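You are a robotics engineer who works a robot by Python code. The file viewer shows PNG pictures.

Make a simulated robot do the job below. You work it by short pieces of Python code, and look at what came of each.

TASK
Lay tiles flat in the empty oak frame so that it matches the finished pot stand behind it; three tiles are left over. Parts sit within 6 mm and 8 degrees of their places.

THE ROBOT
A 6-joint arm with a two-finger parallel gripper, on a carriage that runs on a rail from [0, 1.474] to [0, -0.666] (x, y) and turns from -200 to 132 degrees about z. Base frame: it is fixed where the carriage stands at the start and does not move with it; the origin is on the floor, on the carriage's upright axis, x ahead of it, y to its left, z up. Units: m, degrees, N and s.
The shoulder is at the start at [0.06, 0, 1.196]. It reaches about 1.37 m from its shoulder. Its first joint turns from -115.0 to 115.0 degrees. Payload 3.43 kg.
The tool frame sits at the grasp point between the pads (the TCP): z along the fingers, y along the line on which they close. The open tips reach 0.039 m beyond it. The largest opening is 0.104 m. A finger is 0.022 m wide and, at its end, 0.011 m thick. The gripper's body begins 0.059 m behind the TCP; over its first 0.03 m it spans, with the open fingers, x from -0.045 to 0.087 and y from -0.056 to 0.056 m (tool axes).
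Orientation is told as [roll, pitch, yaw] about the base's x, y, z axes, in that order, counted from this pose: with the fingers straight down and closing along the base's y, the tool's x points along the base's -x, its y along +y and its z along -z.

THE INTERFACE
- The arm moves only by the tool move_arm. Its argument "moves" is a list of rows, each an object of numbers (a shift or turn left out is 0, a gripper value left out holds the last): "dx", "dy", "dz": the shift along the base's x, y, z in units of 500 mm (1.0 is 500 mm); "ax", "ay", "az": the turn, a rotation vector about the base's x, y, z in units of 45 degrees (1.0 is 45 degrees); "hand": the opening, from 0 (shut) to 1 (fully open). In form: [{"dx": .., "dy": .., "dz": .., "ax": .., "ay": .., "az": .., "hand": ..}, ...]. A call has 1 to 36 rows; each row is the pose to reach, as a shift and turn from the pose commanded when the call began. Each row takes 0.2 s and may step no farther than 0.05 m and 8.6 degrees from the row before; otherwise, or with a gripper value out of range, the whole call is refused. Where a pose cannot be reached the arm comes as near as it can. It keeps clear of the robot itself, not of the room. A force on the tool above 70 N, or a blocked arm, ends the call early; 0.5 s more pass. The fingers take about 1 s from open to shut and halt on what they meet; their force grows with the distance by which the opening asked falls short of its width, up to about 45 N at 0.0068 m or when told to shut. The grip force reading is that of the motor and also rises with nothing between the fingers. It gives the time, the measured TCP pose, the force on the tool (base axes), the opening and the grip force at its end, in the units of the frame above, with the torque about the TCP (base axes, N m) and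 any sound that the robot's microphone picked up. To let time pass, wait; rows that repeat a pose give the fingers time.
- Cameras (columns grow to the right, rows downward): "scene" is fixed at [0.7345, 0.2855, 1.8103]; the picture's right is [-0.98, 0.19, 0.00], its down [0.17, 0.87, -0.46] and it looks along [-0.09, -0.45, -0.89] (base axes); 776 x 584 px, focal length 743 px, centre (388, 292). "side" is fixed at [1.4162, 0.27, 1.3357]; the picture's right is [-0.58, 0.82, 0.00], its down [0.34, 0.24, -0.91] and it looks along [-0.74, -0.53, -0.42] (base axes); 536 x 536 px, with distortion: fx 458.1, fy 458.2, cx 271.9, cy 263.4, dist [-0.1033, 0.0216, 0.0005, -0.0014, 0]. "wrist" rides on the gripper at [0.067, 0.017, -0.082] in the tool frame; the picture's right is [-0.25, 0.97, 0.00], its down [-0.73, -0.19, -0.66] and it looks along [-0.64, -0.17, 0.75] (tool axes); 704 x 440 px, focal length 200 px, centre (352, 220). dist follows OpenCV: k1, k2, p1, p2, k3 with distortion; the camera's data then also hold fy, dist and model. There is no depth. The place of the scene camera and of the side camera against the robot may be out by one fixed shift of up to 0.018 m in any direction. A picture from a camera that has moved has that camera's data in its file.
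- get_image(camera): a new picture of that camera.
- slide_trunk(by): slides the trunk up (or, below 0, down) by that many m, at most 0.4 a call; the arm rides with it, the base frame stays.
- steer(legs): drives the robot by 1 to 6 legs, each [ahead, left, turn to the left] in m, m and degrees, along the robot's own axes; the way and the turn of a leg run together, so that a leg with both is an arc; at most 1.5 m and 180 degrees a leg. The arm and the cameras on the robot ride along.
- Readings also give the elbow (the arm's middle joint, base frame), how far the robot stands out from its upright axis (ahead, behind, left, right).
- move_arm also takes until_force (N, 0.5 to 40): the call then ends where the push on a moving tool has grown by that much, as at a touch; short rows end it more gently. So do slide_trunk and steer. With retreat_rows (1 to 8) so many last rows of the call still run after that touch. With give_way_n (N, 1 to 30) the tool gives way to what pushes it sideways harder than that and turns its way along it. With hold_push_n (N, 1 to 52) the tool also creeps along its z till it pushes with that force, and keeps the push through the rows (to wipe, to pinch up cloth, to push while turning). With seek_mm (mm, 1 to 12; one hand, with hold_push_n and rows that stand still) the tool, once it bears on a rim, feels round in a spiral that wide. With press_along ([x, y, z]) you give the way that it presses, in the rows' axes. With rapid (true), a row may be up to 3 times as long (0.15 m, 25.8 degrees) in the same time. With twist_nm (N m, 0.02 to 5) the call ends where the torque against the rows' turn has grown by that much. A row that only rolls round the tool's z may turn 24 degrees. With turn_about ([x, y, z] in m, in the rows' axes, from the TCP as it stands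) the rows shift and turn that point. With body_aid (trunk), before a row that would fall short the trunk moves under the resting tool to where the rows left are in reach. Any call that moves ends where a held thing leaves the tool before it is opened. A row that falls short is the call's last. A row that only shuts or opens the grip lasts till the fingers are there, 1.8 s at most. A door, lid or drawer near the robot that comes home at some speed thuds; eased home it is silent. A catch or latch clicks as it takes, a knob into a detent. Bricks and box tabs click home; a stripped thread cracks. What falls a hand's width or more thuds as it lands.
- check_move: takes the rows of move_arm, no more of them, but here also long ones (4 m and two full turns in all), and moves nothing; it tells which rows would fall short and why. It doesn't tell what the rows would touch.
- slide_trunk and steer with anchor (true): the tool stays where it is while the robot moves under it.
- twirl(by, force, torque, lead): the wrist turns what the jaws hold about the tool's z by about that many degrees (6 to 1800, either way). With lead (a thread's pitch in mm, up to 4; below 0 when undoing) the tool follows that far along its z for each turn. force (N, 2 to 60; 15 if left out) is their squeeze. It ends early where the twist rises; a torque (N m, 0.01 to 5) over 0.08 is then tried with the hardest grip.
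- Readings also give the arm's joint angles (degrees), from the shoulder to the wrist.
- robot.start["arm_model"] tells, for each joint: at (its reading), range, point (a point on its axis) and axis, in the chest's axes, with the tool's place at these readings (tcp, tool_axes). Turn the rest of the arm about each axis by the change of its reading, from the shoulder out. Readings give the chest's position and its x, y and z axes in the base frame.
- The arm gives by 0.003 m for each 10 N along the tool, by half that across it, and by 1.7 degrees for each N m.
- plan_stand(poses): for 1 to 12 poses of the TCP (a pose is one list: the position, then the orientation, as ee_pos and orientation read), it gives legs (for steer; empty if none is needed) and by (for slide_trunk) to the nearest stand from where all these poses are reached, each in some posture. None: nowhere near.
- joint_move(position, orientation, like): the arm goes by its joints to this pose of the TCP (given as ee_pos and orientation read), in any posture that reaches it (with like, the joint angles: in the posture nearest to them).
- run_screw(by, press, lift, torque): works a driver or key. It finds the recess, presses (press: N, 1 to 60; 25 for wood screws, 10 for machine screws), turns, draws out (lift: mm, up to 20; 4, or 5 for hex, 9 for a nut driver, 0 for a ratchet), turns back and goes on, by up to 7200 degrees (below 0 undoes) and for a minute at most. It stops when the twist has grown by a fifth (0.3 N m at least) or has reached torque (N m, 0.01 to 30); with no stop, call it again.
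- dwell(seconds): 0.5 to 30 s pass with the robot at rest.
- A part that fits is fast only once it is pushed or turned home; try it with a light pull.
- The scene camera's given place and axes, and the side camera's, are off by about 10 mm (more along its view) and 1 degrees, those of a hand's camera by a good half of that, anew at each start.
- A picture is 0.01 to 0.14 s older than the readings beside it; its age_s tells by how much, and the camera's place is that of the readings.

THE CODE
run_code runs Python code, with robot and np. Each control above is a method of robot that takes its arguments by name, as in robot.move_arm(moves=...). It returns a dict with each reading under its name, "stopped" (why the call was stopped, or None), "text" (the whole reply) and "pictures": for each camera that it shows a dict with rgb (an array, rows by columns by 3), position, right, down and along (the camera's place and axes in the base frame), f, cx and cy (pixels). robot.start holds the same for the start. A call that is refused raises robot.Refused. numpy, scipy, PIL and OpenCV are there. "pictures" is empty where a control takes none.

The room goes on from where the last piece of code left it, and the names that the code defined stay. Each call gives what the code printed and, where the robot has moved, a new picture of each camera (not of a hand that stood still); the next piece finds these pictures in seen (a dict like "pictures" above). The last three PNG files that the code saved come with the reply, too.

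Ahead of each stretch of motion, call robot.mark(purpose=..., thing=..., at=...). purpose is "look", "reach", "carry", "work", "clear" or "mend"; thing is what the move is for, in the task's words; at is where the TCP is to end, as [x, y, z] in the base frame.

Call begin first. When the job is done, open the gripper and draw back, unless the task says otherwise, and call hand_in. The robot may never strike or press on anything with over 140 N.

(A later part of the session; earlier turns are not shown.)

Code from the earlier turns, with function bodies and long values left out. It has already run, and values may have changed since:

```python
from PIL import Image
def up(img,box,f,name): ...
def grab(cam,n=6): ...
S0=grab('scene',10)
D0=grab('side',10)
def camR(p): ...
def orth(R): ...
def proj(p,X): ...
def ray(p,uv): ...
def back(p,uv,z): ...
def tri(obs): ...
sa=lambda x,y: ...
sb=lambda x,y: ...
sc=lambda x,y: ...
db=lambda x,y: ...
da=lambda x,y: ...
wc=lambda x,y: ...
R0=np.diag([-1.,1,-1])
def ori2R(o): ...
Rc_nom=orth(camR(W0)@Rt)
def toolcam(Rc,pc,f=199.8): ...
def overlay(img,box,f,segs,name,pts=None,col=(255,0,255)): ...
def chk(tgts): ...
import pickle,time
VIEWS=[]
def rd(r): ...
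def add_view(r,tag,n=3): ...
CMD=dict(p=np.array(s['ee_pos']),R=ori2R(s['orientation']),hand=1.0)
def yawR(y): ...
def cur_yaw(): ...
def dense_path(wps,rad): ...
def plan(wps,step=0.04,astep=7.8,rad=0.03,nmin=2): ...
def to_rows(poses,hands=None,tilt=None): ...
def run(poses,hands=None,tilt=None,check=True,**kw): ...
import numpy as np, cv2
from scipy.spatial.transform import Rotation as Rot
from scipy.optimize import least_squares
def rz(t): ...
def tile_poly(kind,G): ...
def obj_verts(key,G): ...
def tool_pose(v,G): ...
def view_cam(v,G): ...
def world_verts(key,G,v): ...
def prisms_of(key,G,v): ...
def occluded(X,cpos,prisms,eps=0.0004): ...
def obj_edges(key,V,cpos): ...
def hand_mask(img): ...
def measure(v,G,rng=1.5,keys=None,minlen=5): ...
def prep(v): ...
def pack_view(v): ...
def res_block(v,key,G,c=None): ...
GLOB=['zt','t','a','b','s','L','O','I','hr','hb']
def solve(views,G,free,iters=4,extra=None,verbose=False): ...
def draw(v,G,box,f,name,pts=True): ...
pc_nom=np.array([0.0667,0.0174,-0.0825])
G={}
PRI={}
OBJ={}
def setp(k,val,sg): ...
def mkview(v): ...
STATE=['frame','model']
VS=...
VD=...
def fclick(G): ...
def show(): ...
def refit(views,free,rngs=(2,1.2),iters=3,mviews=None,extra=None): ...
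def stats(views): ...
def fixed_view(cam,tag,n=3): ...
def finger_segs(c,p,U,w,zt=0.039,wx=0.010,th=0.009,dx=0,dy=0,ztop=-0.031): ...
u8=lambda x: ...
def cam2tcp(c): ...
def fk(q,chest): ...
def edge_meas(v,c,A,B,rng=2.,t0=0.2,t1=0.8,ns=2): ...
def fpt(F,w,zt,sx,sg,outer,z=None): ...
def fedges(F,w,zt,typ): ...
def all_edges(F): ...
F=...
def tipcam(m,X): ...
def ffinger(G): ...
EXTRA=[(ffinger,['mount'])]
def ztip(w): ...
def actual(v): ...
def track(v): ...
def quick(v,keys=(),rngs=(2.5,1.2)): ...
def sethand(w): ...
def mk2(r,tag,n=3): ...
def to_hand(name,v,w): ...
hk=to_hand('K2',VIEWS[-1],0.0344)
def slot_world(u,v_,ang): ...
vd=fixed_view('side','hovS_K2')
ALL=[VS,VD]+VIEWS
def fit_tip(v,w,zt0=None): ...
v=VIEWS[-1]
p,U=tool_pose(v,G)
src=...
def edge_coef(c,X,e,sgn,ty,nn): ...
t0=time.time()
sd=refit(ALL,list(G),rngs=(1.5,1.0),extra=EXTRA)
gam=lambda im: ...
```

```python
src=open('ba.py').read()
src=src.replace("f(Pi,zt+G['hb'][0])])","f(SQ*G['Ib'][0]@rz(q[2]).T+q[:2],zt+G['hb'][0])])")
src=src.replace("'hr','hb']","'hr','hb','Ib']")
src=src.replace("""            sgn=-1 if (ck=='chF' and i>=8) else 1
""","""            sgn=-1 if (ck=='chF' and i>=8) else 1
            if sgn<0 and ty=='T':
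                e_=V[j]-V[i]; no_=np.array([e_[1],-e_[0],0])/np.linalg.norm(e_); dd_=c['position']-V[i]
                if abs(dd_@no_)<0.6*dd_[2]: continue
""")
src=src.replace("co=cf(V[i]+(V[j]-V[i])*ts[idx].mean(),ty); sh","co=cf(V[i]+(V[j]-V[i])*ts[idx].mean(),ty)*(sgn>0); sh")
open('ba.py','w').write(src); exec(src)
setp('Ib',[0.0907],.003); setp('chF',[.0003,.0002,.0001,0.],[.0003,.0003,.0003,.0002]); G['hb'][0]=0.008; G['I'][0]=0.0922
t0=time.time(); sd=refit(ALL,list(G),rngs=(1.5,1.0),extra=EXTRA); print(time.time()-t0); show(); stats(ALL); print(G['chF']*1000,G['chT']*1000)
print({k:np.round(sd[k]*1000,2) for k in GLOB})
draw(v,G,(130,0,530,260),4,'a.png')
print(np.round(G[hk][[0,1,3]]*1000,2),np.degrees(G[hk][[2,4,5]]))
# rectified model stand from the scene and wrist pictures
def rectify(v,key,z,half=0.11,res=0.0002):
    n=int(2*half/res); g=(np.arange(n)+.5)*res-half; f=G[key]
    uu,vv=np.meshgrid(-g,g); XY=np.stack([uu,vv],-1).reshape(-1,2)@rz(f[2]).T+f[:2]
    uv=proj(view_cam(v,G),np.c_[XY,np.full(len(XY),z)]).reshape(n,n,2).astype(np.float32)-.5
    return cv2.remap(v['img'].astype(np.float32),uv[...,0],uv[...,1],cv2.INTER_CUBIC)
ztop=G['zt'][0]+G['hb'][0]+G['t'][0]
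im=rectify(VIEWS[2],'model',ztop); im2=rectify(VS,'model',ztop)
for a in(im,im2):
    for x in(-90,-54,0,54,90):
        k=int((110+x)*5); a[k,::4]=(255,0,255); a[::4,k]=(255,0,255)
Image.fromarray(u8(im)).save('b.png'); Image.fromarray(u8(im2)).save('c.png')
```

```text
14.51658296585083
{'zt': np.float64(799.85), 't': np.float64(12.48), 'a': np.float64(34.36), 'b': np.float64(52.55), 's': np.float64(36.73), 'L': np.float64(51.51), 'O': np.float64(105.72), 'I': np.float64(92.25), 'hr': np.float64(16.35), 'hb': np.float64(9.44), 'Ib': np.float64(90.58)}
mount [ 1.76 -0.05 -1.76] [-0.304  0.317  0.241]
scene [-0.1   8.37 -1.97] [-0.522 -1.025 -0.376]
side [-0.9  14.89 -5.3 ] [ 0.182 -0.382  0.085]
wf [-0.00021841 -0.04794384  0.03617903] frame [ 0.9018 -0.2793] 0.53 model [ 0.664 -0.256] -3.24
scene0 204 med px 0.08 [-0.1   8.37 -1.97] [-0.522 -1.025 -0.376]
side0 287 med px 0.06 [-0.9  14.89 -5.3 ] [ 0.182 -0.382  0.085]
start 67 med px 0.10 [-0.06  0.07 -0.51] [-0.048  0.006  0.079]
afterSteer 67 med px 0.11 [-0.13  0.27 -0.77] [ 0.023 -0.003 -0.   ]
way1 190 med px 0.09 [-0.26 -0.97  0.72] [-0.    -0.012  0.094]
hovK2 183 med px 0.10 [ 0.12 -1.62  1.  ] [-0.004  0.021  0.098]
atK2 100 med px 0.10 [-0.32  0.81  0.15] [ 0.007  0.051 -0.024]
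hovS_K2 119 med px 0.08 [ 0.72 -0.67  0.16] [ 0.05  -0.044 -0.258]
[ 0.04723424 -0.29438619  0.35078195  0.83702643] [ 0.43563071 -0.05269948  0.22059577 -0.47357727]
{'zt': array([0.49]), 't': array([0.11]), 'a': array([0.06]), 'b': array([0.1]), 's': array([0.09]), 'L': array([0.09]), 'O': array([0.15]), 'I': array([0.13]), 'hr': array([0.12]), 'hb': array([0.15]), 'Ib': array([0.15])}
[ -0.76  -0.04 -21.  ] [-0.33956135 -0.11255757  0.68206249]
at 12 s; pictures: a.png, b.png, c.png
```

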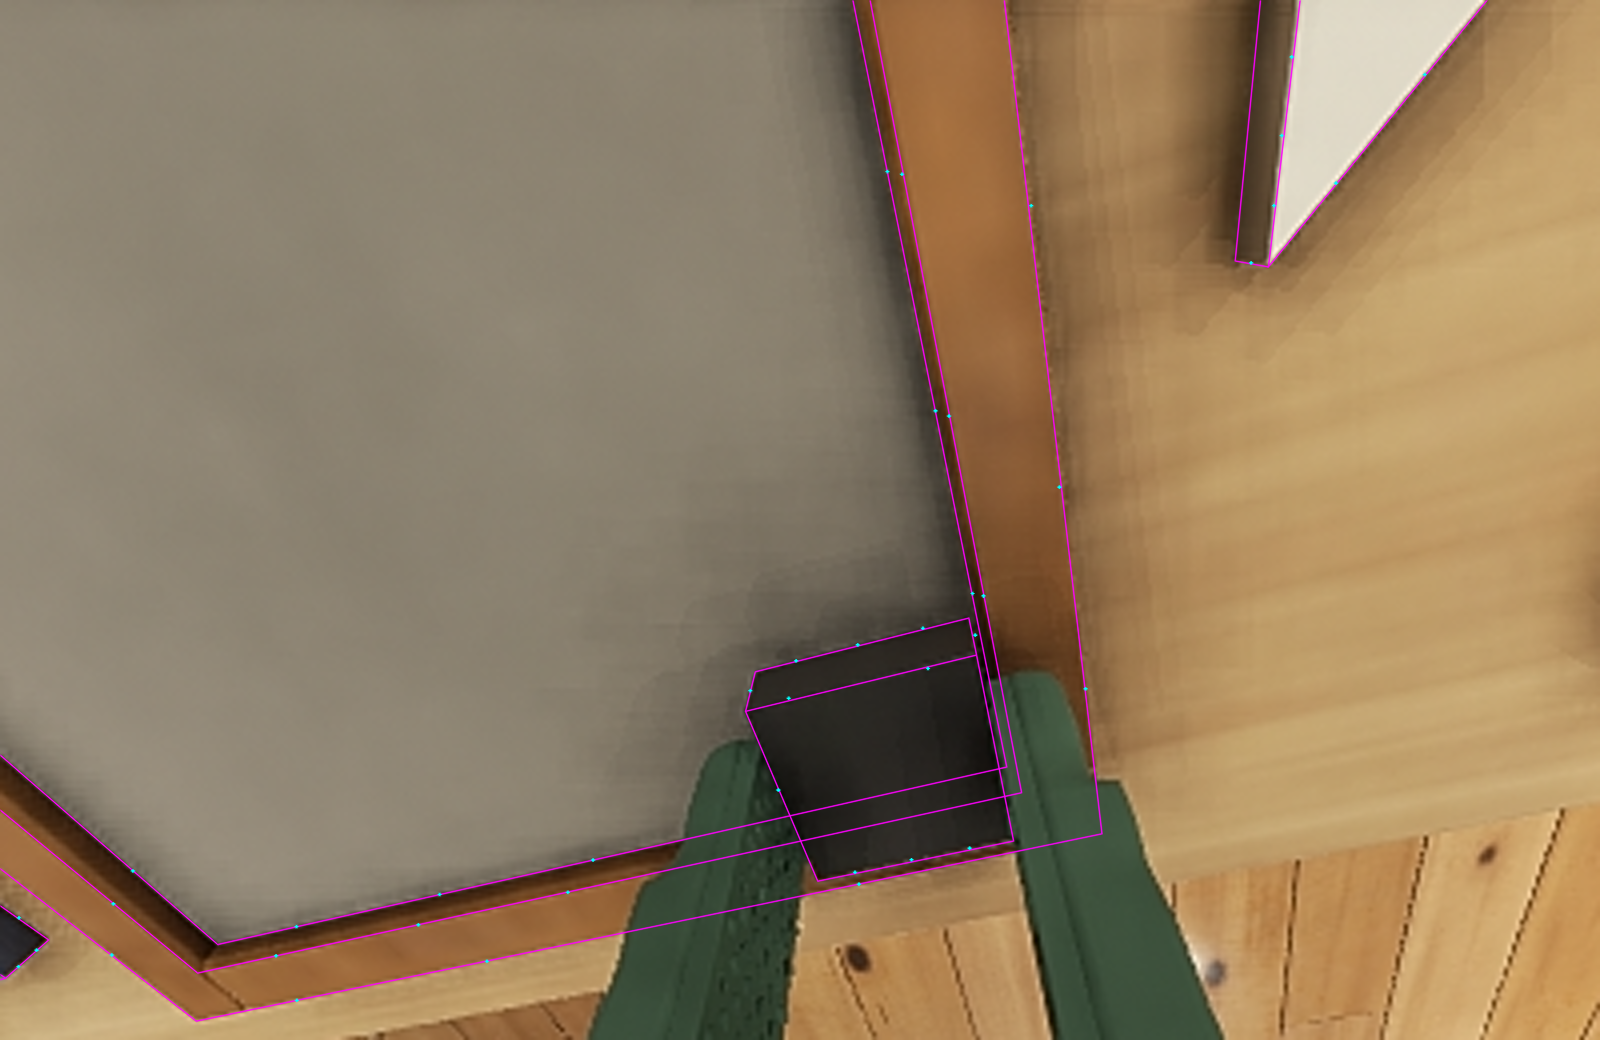

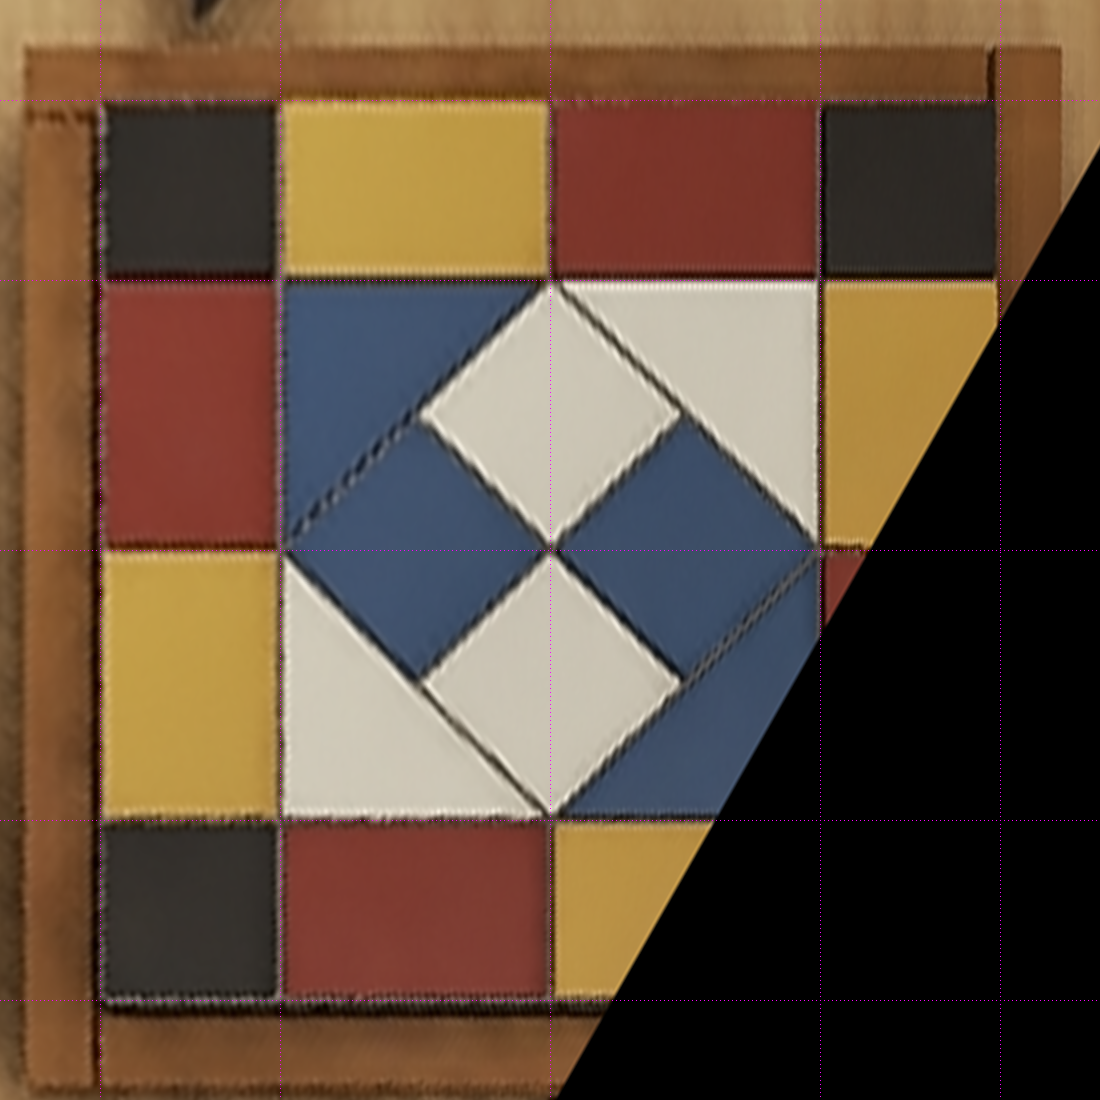

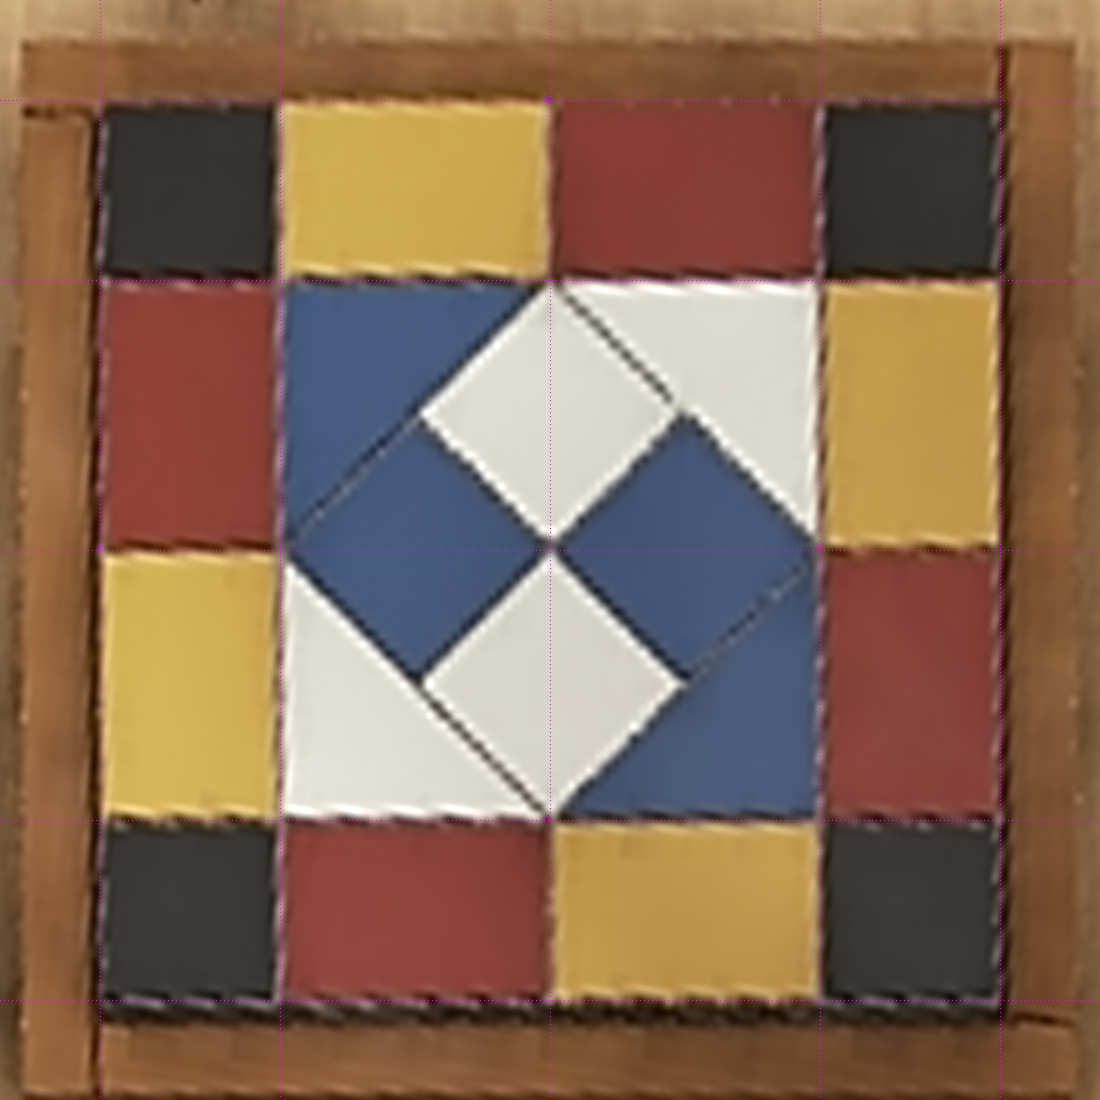

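```python
cc=0.0725; hh=0.0272; gI=0.00172
dd=(0.0367+gI)/2**.5; tt=(0.0367+1.5*gI+0.0364/2)/2**.5
# name: (u,v,angle of the tile's local x, colour)
SLOTS={'K++':(cc,cc,0),'K+-':(cc,-cc,0),'K-+':(-cc,cc,0),'K--':(-cc,-cc,0),
'Y_S':(hh,-cc,0),'R_S':(-hh,-cc,0),'R_N':(hh,cc,0),'Y_N':(-hh,cc,0),
'R_E':(cc,-hh,90),'Y_E':(cc,hh,90),'Y_W':(-cc,-hh,90),'R_W':(-cc,hh,90),
'BT+-':(tt,-tt,-135),'WT--':(-tt,-tt,135),'BT-+':(-tt,tt,45),'WT++':(tt,tt,-45),
'W_S':(0,-dd,45),'W_N':(0,dd,45),'B_E':(dd,0,45),'B_W':(-dd,0,45)}
def ZTOP(): return G['zt'][0]+G['hb'][0]+0.0123
def held_in_frame(hk,v):
    p,U=tool_pose(v,G); q=G[hk]; X=p+U@np.array([q[0],q[1],q[3]]); f=G['frame']
    return np.r_[rz(-f[2])@(X[:2]-f[:2]),np.degrees(np.arctan2(U[1,0],U[0,0])+q[2]-f[2]),X[2]-ZTOP()]
def tcp_for(hk,slot,yaw_near):
    tg=slot_world(*slot); q=G[hk]; kind=OBJ[hk]['kind']; per={'co':90,'sq':90,'re':180,'tr':360}[kind]
    th=np.degrees(q[2]); th0=np.degrees(PRI[hk][0][2]); th=th0+0.6*(th-th0)
    yaw=tg[2]-th; yaw+=np.round((yaw_near-yaw)/per)*per
    xy=tg[:2]-rz(np.radians(yaw))@q[:2]
    return np.array([xy[0],xy[1],ZTOP()-q[3],yaw])
def slot_err(e,slot,kind):
    per={'co':90,'sq':90,'re':180,'tr':360}[kind]
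    return np.round([(e[0]-slot[0])*1000,(e[1]-slot[1])*1000,(e[2]-slot[2]+per/2)%per-per/2]+[x*1000 for x in e[3:]],2)
v=VIEWS[-1]; print('now',slot_err(held_in_frame(hk,v),SLOTS['K++'],'co')); d=track(v)
T=tcp_for(hk,SLOTS['K++'],0); print(T)
P=plan([(T[0]-d[0]*.5,T[1]-d[1]*.5,T[2]+0.001,T[3])],step=0.006); print(len(P))
r=run(P,until_force=3); print(rd(r))
v=mk2(r,'atS_K2'); quick(v,[],rngs=(3,2,1.2)); stats([v]); track(v)
print('now',slot_err(held_in_frame(hk,v),SLOTS['K++'],'co'))
draw(v,G,(130,60,530,320),4,'a.png')
```

```text
now [-0.08 -0.47 -0.4  11.57]
act [ 0.9744 -0.2066  0.8542] act-cmd mm [ 0.84 -0.54 -0.6 ] ori [0.02 0.22 0.47] dyaw -0.06 read-act [ 0.3 -0.3  0.5]
[ 0.97434356 -0.20608199  0.8425902   0.73695029]
5
{'t': 13.5, 'ee_pos': [0.9748, -0.2055, 0.8441], 'orientation': [0.1, 0.3, 0.7], 'wrist_force': [-1.1, 0.0, 0.1], 'wrist_torque': [-0.01, 0.02, -0.02], 'gripper_width': 0.0345, 'grip_force': 13.2, 'stopped': None}
atS_K2 83 med px 0.12 [ 0.44  0.08 -0.1 ] [-0.036  0.015  0.042]
act [ 0.9744 -0.2064  0.8446] act-cmd mm [ 0.47 -0.62  0.99] ori [0.   0.19 0.77] dyaw 0.03 read-act [ 0.4  0.9 -0.5]
now [-0.02 -0.35 -0.11  1.99]
at 13 s; pictures: scene, wrist, side, a.png
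```

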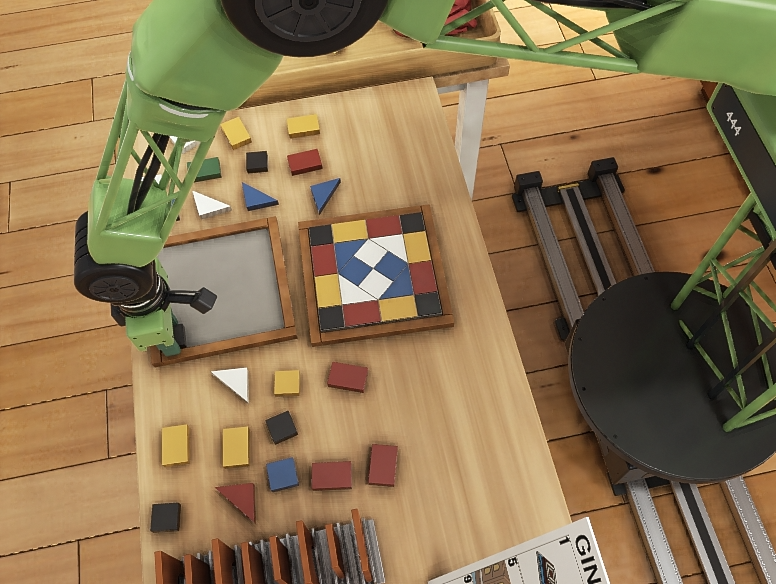

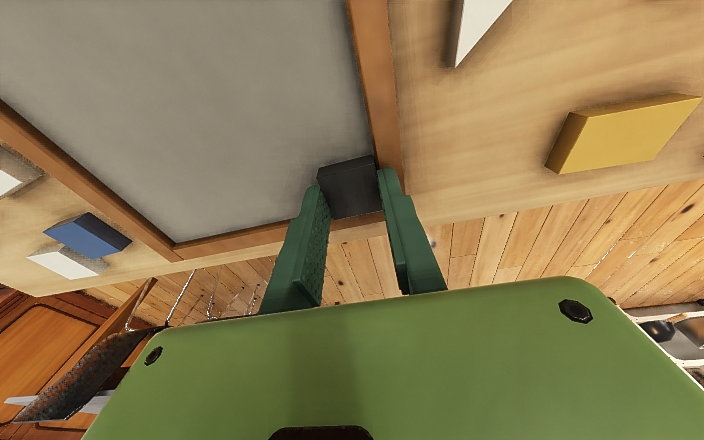

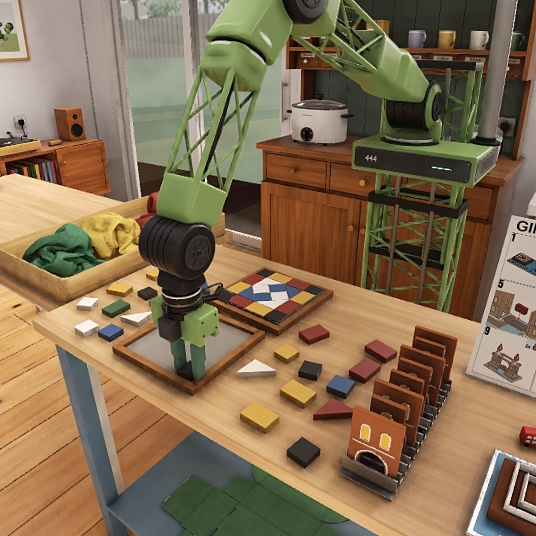

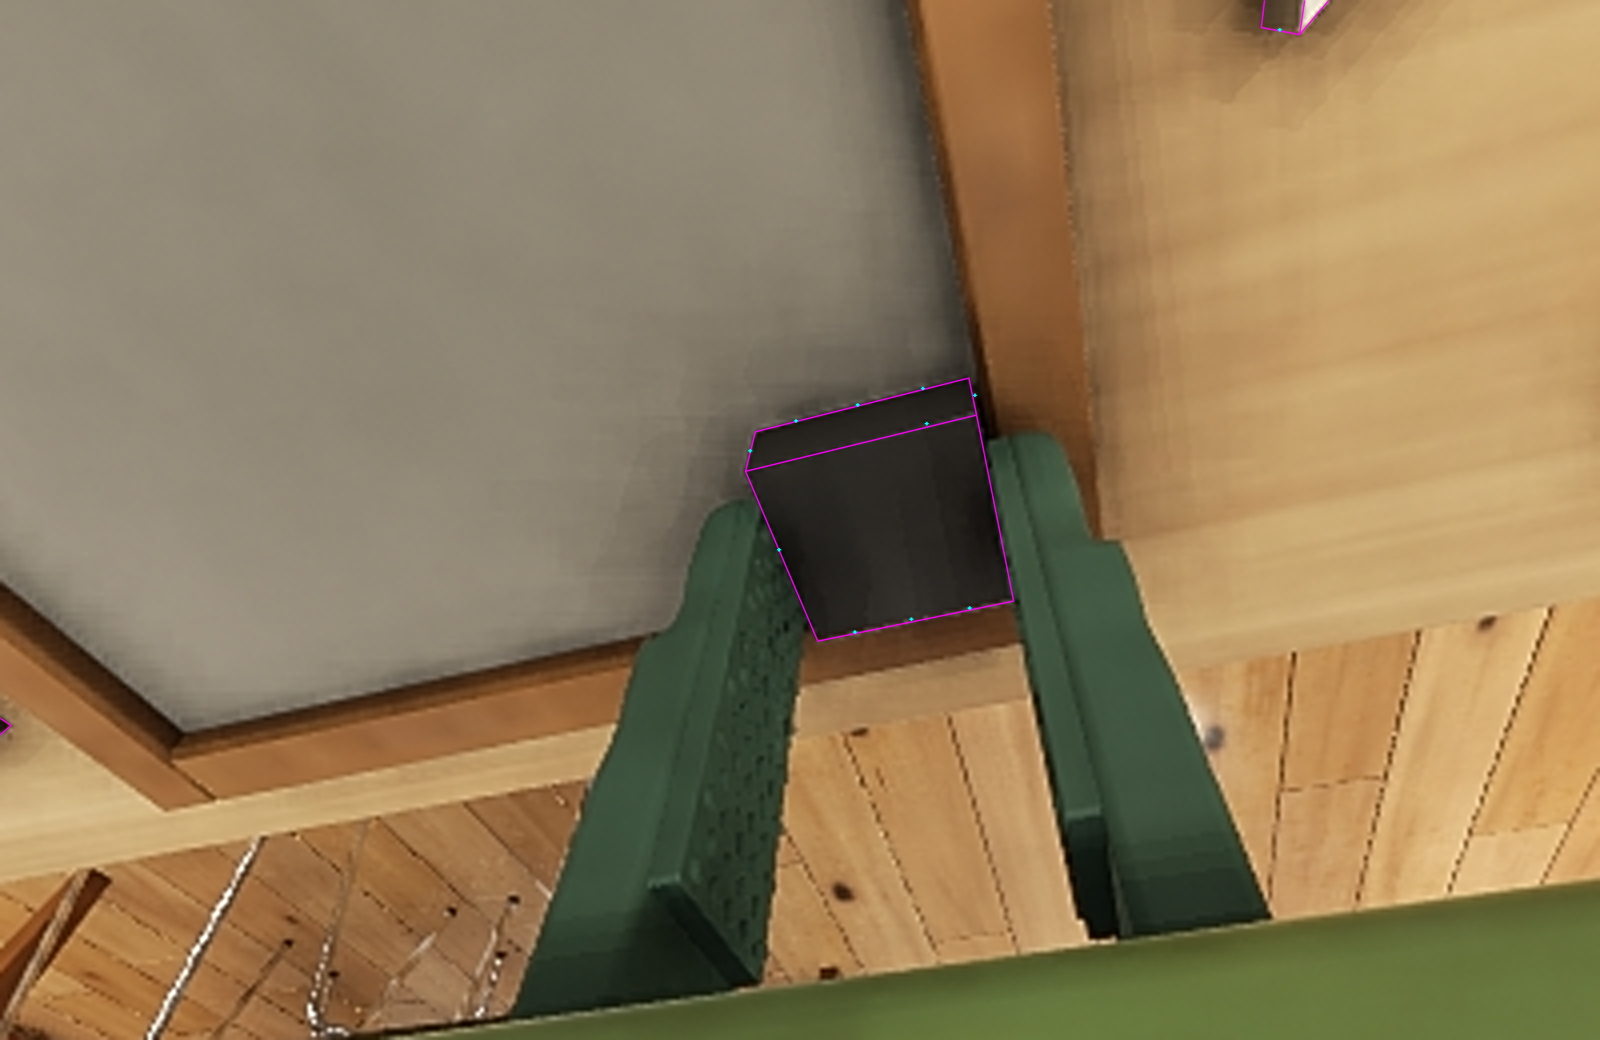

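```python
src=open('ba.py').read()
old=src[src.index("        if (((V-c['position'])@c['along'])<0.02).any(): continue\n        U=proj(c,V)\n        if U[:,0]"):src.index("            sep=99; ck=")]
new='''        dep=(V-c['position'])@c['along']
        if (dep<0.02).all(): continue
        if (dep>=0.02).all():
            U=proj(c,V)
            if U[:,0].max()<0 or U[:,0].min()>W or U[:,1].max()<0 or U[:,1].min()>H: continue
        cen=V[:,:2].mean(0)
        near=[p for p in allp if np.linalg.norm(p[0].mean(0)-cen)<(0.25 if OBJ[key]['kind'] in('frame','model') else 0.16)]
        for i,j,ty,par in obj_edges(key,V,c['position']):
            cl=clip_edge(c,V[i],V[j],W,H)
            if cl is None: continue
            ta,tb,ua,ub,da_,db_=cl
            Lp=np.linalg.norm(ub-ua)
            if Lp<minlen+2: continue
            n=int(min(max(Lp,6),120)); mg=min(0.3,max(1.5/Lp,0.06 if OBJ[key]['kind']!='frame' else 0.02)); ss=np.linspace(mg,1-mg,n)
            ts=ta+(tb-ta)*(ss/db_)/((1-ss)/da_+ss/db_); tmid=ts[n//2]
            X=V[i]+(V[j]-V[i])*ts[:,None]; u=proj(c,X)
            d=(ub-ua)/Lp; nn=np.array([-d[1],d[0]])
'''
src=src.replace(old,new)
src=src.replace("mid=(V[i]+V[j])/2; sh","mid=V[i]+(V[j]-V[i])*tmid; sh").replace("pm=(V[par[0]]+V[par[1]])/2","pm=V[par[0]]+(V[par[1]]-V[par[0]])*tmid")
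src=src.replace("""        if (((V-c['position'])@c['along'])<0.02).any(): continue
        U=proj(c,V)
        for i,j,ty,par in obj_edges(key,V,c['position']): segs.append((U[i],U[j]))""","""        for i,j,ty,par in obj_edges(key,V,c['position']):
            cl=clip_edge(c,V[i],V[j],v['img'].shape[1],v['img'].shape[0])
            if cl is not None: segs.append((cl[2],cl[3]))""")
src+='''
def clip_edge(c,A,B,W,H):
    ts=np.linspace(0,1,101); X=A+(B-A)*ts[:,None]; dep=(X-c['position'])@c['along']; ok=dep>0.02
    if ok.sum()<2: return None
    u=proj(c,X[ok]); ts=ts[ok]; dep=dep[ok]; k=np.where((u[:,0]>0)&(u[:,0]<W)&(u[:,1]>0)&(u[:,1]<H))[0]
    if len(k)<2: return None
    a,b=k[0],k[-1]; return ts[a],ts[b],u[a],u[b],dep[a],dep[b]
'''
open('ba.py','w').write(src); exec(src)
ALL=[VS,VD]+VIEWS
quick(v,[],rngs=(2,1.2))
t0=time.time(); sd=refit(ALL,list(G),rngs=(1.2,),extra=EXTRA); print(time.time()-t0); show(); stats(ALL); print(G['chF']*1000,G['chT']*1000)
for w in VIEWS[-2:]: print(slot_err(held_in_frame(hk,w),SLOTS['K++'],'co'),np.round((actual(w)[0]-w['cmd'][0])*1000,2))
draw(v,G,(130,60,530,320),4,'a.png')
```

```text
5.743816137313843
{'zt': np.float64(799.76), 't': np.float64(12.42), 'a': np.float64(34.37), 'b': np.float64(52.48), 's': np.float64(36.66), 'L': np.float64(51.5), 'O': np.float64(105.82), 'I': np.float64(92.24), 'hr': np.float64(16.34), 'hb': np.float64(9.38), 'Ib': np.float64(90.63)}
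mount [ 1.8  -0.1  -1.76] [-0.299  0.318  0.204]
scene [-0.02  8.4  -1.73] [-0.509 -1.006 -0.347]
side [-1.   15.41 -5.46] [ 0.182 -0.374  0.114]
wf [-0.00024251 -0.06870358  0.03125482] frame [ 0.9019 -0.2791] 0.57 model [ 0.664  -0.2559] -3.18
scene0 204 med px 0.08 [-0.02  8.4  -1.73] [-0.509 -1.006 -0.347]
side0 287 med px 0.06 [-1.   15.41 -5.46] [ 0.182 -0.374  0.114]
start 67 med px 0.10 [-0.07  0.01 -0.52] [-0.048  0.016  0.073]
afterSteer 67 med px 0.10 [-0.04  0.29 -0.75] [0.01  0.014 0.003]
way1 184 med px 0.08 [-0.24 -0.81  0.64] [ 0.007 -0.009  0.085]
hovK2 186 med px 0.10 [ 0.16 -1.39  0.88] [0.003 0.024 0.087]
atK2 100 med px 0.10 [-0.3   1.05  0.05] [ 0.01   0.031 -0.033]
hovS_K2 122 med px 0.08 [ 0.79 -0.43  0.05] [ 0.062 -0.058 -0.263]
atS_K2 112 med px 0.09 [ 0.5   0.29 -0.21] [-0.019 -0.001  0.039]
[ 0.15578842 -0.25523764  0.30736475  1.00077849] [ 0.38294446 -0.07555039  0.18579143 -0.50032901]
[-0.08 -0.47 -0.38 11.58] [ 0.9  -0.31 -0.72]
[-0.03 -0.37 -0.09  2.01] [ 0.53 -0.41  0.88]
at 13 s; pictures: a.png
```

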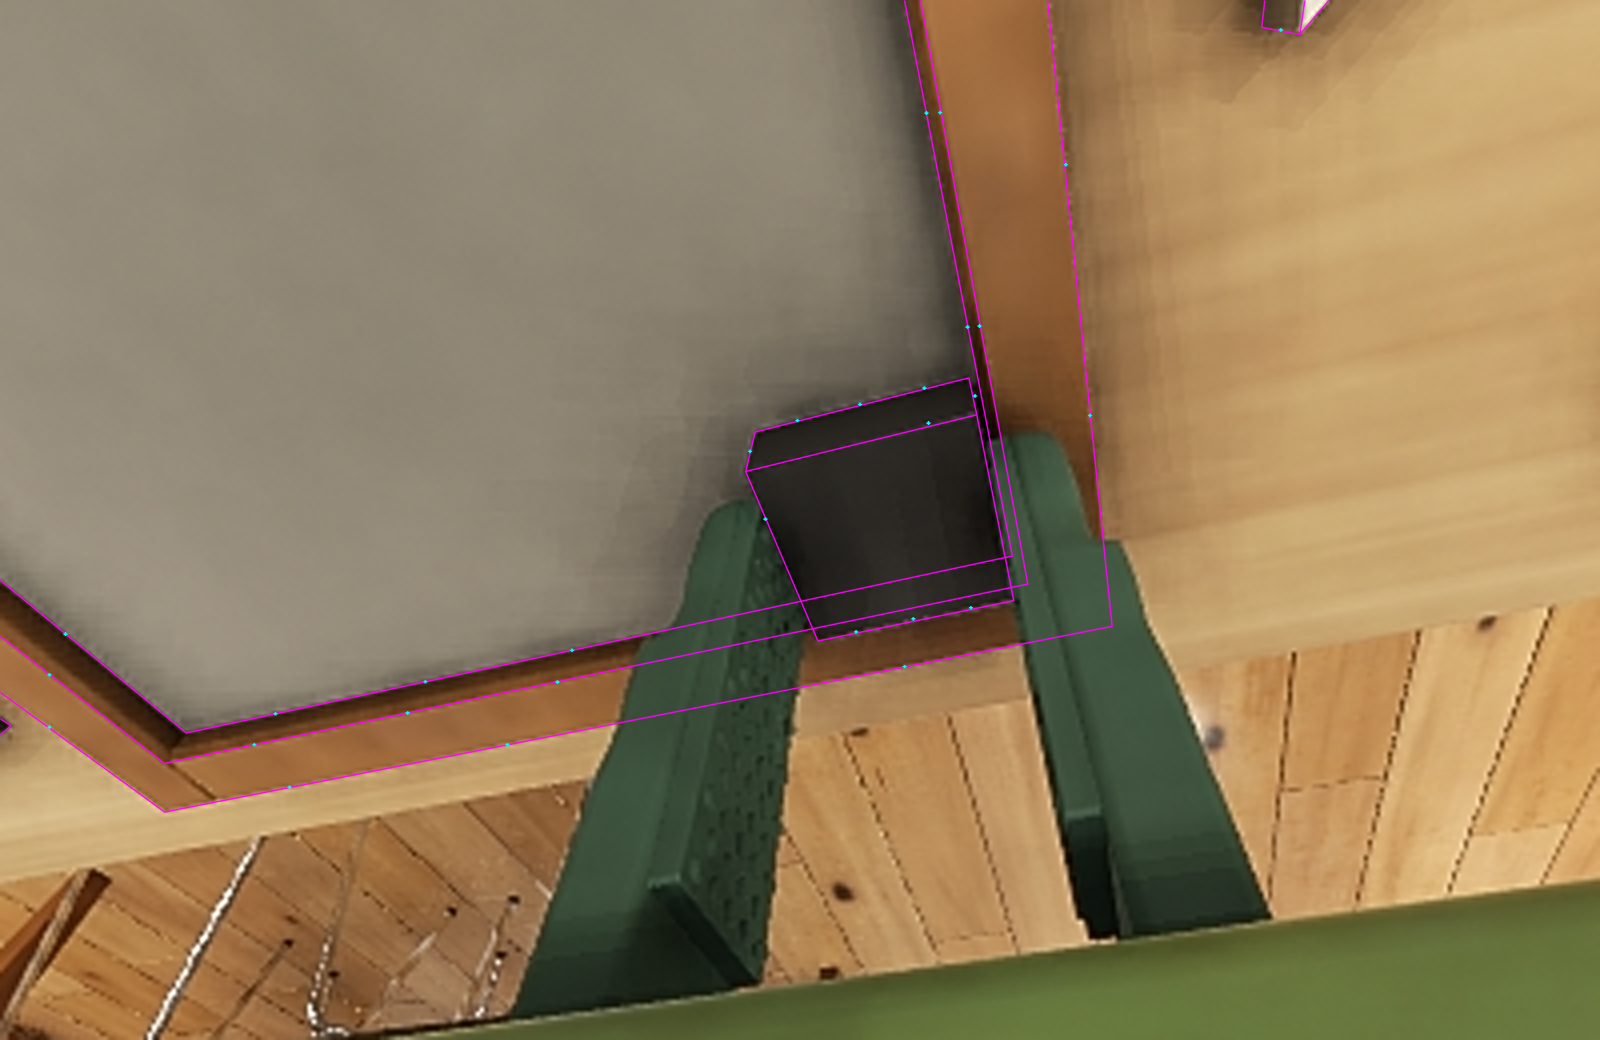

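```python
cs=view_cam(VS,G); cd=view_cam(VD,G); cw=view_cam(VIEWS[2],G)
up(S0['rgb'],(140,490,400,584),6,'a.png'); up(D0['rgb'],(330,310,470,510),6,'b.png'); up(u8(VIEWS[2]['img']),(490,0,704,190),6,'c.png')
for k in STATE[2:]:
    if OBJ[k]['on']=='table': print(k,np.round(G[k][:2],4),round(np.degrees(G[k][2]),1))
```

```text
W1 [ 0.9296 -0.581 ] 26.0
Y1 [ 0.8423 -0.5761] -73.6
Y2 [ 0.7266 -0.5659] -2.0
G [ 0.9032 -0.51  ] -0.1
K1 [ 0.8142 -0.5071] -6.2
R1 [ 0.7359 -0.4896] 3.7
W2 [ 0.9918 -0.4935] -1.9
B1 [ 0.9709 -0.4396] 3.5
WT1 [ 0.9068 -0.4308] -36.8
BT1 [ 0.8292 -0.4297] -42.7
BT2 [ 0.7203 -0.4236] -128.3
WT2 [ 0.8873 -0.1279] 129.6
YS [ 0.8195 -0.1056] -9.5
R2 [ 0.7326 -0.0966] -22.4
K3 [ 0.836  -0.0426] 13.1
Y3 [ 0.9832 -0.0474] 86.4
Y4 [ 0.9013 -0.0274] 84.3
B2 [0.8438 0.0229] 2.4
R3 [0.7786 0.0382] -9.1
R4 [0.7081 0.0381] 73.2
RT [0.8976 0.0388] 130.0
K4 [1.0032 0.0473] -8.0
at 13 s; pictures: a.png, b.png, c.png
```

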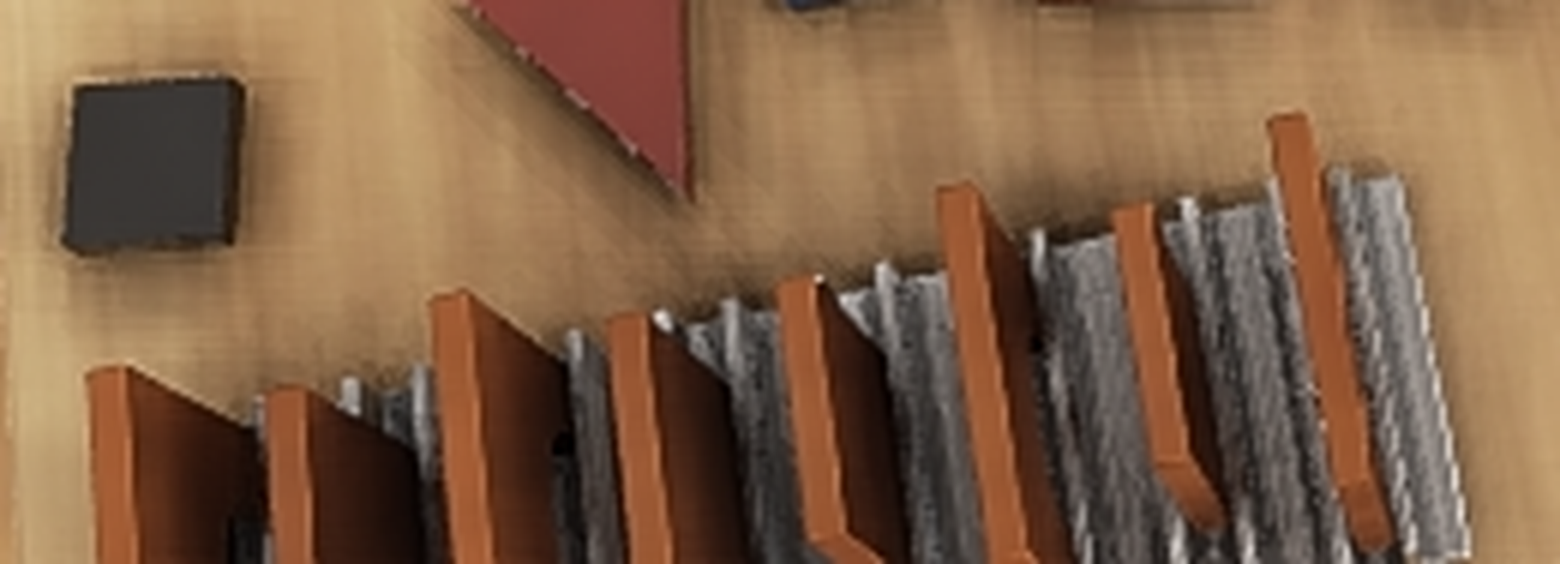

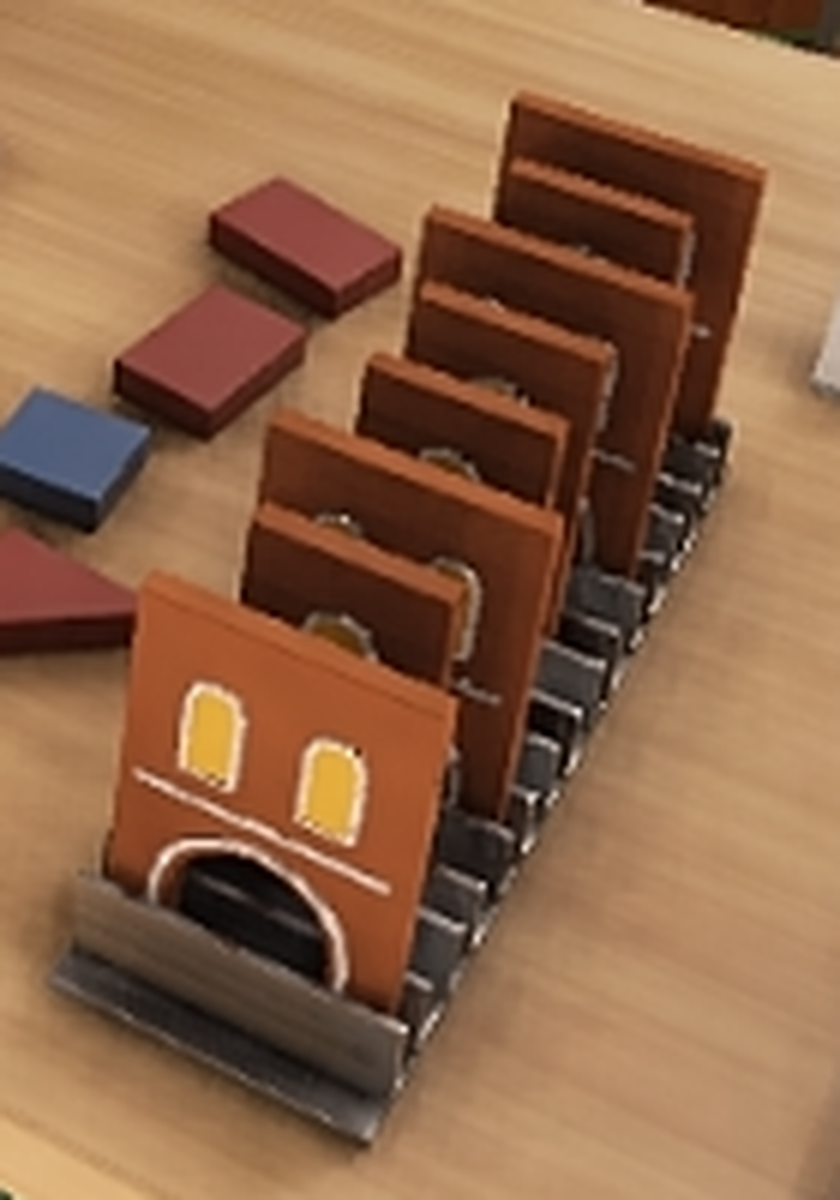

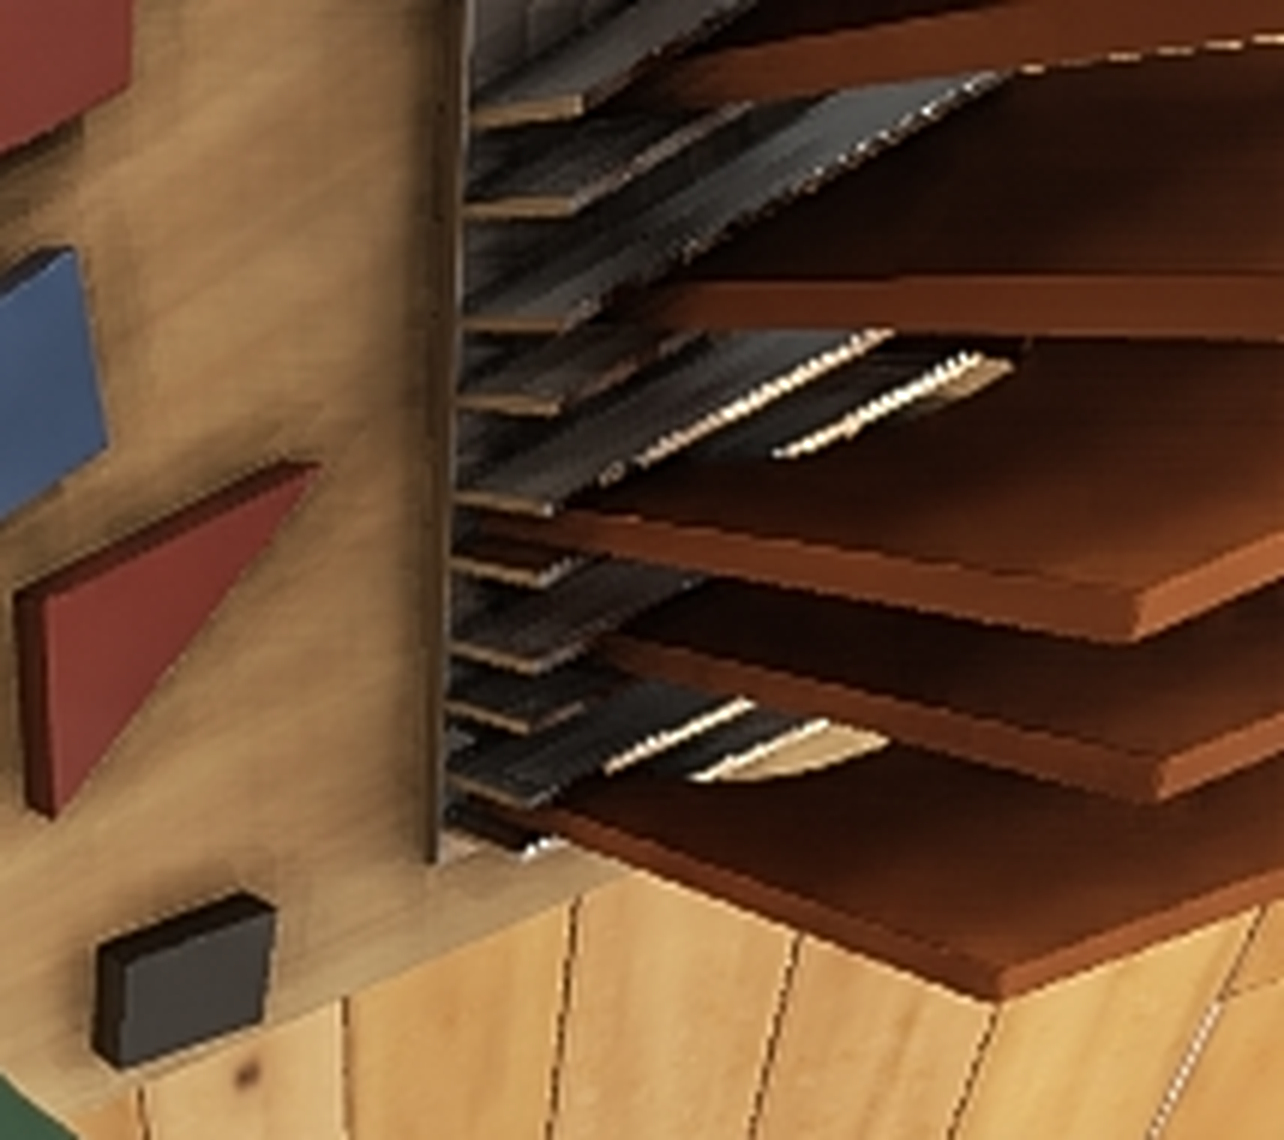

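```python
A=lambda x,y:np.array([140+x/6,490+y/6]); B=lambda x,y:np.array([330+x/6,310+y/6])
for a,b in [(A(105,368),B(152,575)),(A(450,291),B(277,413)),(A(957,185),B(432,208)),(A(1288,115),B(516,93)),(A(798,278),B(425,286))]:
    X,e=tri([(cs,a),(cd,b)]); print(np.round(X,4),e)
print(back(cs,[A(1395,175),A(700,322)],0.805))
# gripper body corners, from the side and scene pictures at the first hover
v3=VIEWS[3]; p,U=tool_pose(v3,G)
sd_=lambda x,y:np.array([170+x/8,290+y/8]); ss_=lambda x,y:np.array([110+x/7,300+y/7])
for nm,uv,z in [('side body low corner',sd_(482,412),-0.059),('side body low corner2',sd_(695,345),-0.059)]:
    X=back(cd,uv,p[2]-z)[0]; print(nm,np.round((U@R0).T@(X-p),4))
for nm,uv,z in [('scene low',ss_(265,712),-0.059),('scene low2',ss_(488,158),-0.059)]:
    X=back(cs,uv,p[2]-z)[0]; print(nm,np.round((U@R0).T@(X-p),4))
```

```text
[0.9857 0.1108 0.9151] [array([0.1, 0.3]), array([-0.3, -0.1])]
[0.9192 0.1102 0.9143] [array([0.1, 0.5]), array([-0.4, -0.2])]
[0.82   0.1102 0.9145] [array([0. , 0.1]), array([-0.1, -0. ])]
[0.7543 0.1099 0.9147] [array([-0.1, -0.2]), array([0.1, 0.1])]
[0.8528 0.1211 0.9143] [array([0. , 0.1]), array([-0.1, -0. ])]
[[0.73600421 0.10499355 0.805     ]
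 [0.8893027  0.10462192 0.805     ]]
side body low corner [-0.0206  0.0531 -0.0592]
side body low corner2 [ 0.0221  0.0534 -0.0592]
scene low [ 0.0198  0.0539 -0.0592]
scene low2 [ 0.0211 -0.0544 -0.0588]
at 13 s; pictures: none, as the robot has not moved
```

```python
from matplotlib.path import Path as MPath
```

```text
Traceback (most recent call last):
  File "code27", line 2, in <module>
    from matplotlib.path import Path as MPath
ModuleNotFoundError: No module named 'matplotlib'
at 13 s; pictures: none, as the robot has not moved
```

```python
def ztip(w): return 0.0261+(w-0.0345)*0.193
WID={'co':0.0345,'re':0.0345,'sq':0.0367,'tr':0.0364}
def plan(wps,step=0.04,astep=7.8,rad=0.03,nmin=2,tail=2.5,head=1.0):
    D=dense_path([list(CMD['p'])+[cur_yaw()]]+[list(w) for w in wps],rad)
    dl=np.linalg.norm(np.diff(D[:,:3],axis=0),axis=1); sl=np.cumsum(dl)
    c=np.maximum(dl/step*(1+tail*np.exp(-(sl[-1]-sl)/0.012)+head*np.exp(-sl/0.012)),np.abs(np.diff(D[:,3]))/astep)+1e-9
    S=np.concatenate([[0],np.cumsum(c)]); L=S[-1]; n=nmin
    while True:
        k=np.arange(n); v=np.minimum(1,np.minimum((k+0.8)/2.2,(n-k-0.5)/2.5))
        if v.sum()>=L: break
        n+=1
    sv=np.cumsum(v)/v.sum()*L
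    return np.stack([np.interp(sv,S,D[:,j]) for j in range(4)],1)
def keyof(name): return [k for k in STATE if OBJ[k].get('name')==name][0]
def poly_dist(P,Q):
    """signed gap of two convex polygons (below 0: overlap)"""
    best=-1e9
    for A,B in((P,Q),(Q,P)):
        e=np.roll(A,-1,0)-A; n=np.c_[e[:,1],-e[:,0]]; n/=np.linalg.norm(n,axis=1)[:,None]
        best=max(best,((B@n.T).min(0)-(n*A).sum(1)).max())
    return best
def finger_polys(xy,yaw,w0,w1):
    out=[]
    for sg in(-1,1):
        a,b=sorted([sg*w0/2,sg*(w1/2+0.0112)])
        out.append(np.array([[-.0112,a],[.0112,a],[.0112,b],[-.0112,b]])@rz(np.radians(yaw)).T+xy)
    return out
def finger_gaps(xy,yaw,w0,w1,skip):
    res=[]
    for k in STATE:
        if k==skip or OBJ[k].get('on')=='hand': continue
        for P,z0,z1 in prisms_of(k,G,None):
            g=min(poly_dist(f,P) for f in finger_polys(np.array(xy),yaw,w0,w1))
            if g<0.012: res.append((k,round(g*1000,1),round(z1,4)))
    return res
def grasp_pose(name,yaw_near,depth,shift=0):
    k=keyof(name); q=G[k]; kind=OBJ[k]['kind']; per=90 if kind in('co','sq') else 180
    yaw=np.degrees(q[2]); yaw+=np.round((yaw_near-yaw)/per)*per
    xy=q[:2]+rz(np.radians(yaw))@np.array([shift,0])
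    return np.array([xy[0],xy[1],G['zt'][0]+G['t'][0]-depth+ztip(WID[kind]),yaw])
def to_bed(hk,v):
    p,U=tool_pose(v,G); q=G[hk]; X=p+U@np.array([q[0],q[1],q[3]]); name=OBJ[hk]['name']; bk=name+'b%d'%len(OBJ)
    OBJ[bk]=dict(kind=OBJ[hk]['kind'],on='bed',name=name); setp(bk,[X[0],X[1],np.arctan2(U[1,0],U[0,0])+q[2]],[.0005,.0005,.012]); STATE[STATE.index(hk)]=bk
    return bk
PLACED={}
NAMES={'K':'black corner tile','R':'red border tile','Y':'yellow border tile','W':'white square tile','B':'blue square tile','WT':'white triangle tile','BT':'blue triangle tile'}
nm=lambda name:NAMES[name.rstrip('0123456789')]
ZC=0.872
def let_go(hk,slot,nudge=None):
    name=OBJ[hk]['name']; w=WID[OBJ[hk]['kind']]; v=VIEWS[-1]
    bk=to_bed(hk,v); PLACED[slot]=name
    here=np.r_[CMD['p'],cur_yaw()]
    if nudge is not None:
        here=here+np.r_[nudge,0]; G[bk][:2]+=nudge[:2]; PRI[bk][0][:2]+=nudge[:2]
        run(np.array([here]),check=False)
    robot.mark(purpose='clear',thing=nm(name),at=[float(x) for x in here[:3]])
    r=sethand(w+0.0035); return r
def reach(name,yaw_near,depth=0.004,shift=0,extra_open=0.012):
    k=keyof(name); T=grasp_pose(name,yaw_near,depth,shift); w=WID[OBJ[k]['kind']]
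    gaps=finger_gaps(T[:2],T[3],w,w+extra_open,k); print('grasp',np.round(T,4),'finger gaps',gaps)
    assert all(g[1]>2 for g in gaps)
    robot.mark(purpose='reach',thing=nm(name),at=[float(x) for x in T[:3]])
    y0=cur_yaw(); p=CMD['p']
    P=plan([(p[0],p[1],max(ZC,p[2]),y0),(T[0],T[1],ZC,T[3]),(T[0],T[1],T[2]-0.0004,T[3])],step=0.04,rad=0.02)
    hs=[None if i<2 else (w+extra_open)/0.104 for i in range(len(P))]
    r=run(P,hands=hs); v=mk2(r,'at_'+name); v['T']=T; v['depth']=depth
    quick(v,[],rngs=(4,2.5,1.2)); print(len(P),'rows',rd(r)); stats([v]); track(v)
    p,U=tool_pose(v,G); q=G[k]; print('tile in hand frame',np.round(U.T@(np.array([q[0],q[1],G['zt'][0]+G['t'][0]])-p)*1000,2),'depth when shut',round((G['zt'][0]+G['t'][0]-p[2]+ztip(w))*1000,2))
    return v
r=let_go(hk,'K++',nudge=np.array([0,0.0003,-0.0015])); print(rd(r))
v=reach('K3',0)
draw(v,G,(0,0,704,330),2,'a.png')
```

```text
{'t': 14.7, 'ee_pos': [0.9745, -0.2068, 0.8429], 'orientation': [0.2, 0.2, 0.6], 'wrist_force': [-1.0, -0.5, 5.8], 'wrist_torque': [0.11, -0.03, 0.04], 'gripper_width': 0.0378, 'grip_force': 0.0, 'stopped': None}
grasp [ 0.836  -0.0426  0.8343 13.0789] finger gaps [('YS', np.float64(11.5), np.float64(0.8122)), ('B2', np.float64(10.9), np.float64(0.8122))]
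10 rows {'t': 17.2, 'ee_pos': [0.8357, -0.0436, 0.8333], 'orientation': [0.0, 0.1, 13.2], 'wrist_force': [0.6, -0.5, 0.1], 'wrist_torque': [0.02, 0.06, -0.05], 'gripper_width': 0.0458, 'grip_force': 0.1, 'stopped': None}
at_K3 159 med px 0.20 [-0.27  0.38  0.55] [ 0.016 -0.176  0.083]
act [ 0.8353 -0.043   0.8339] act-cmd mm [-0.76 -0.41  0.07] ori [ 0.02  0.07 13.3 ] dyaw 0.22 read-act [ 0.4 -0.6 -0.6]
tile in hand frame [  0.86   0.21 -21.77] depth when shut 4.33
at 17 s; pictures: scene, wrist, side, a.png
```

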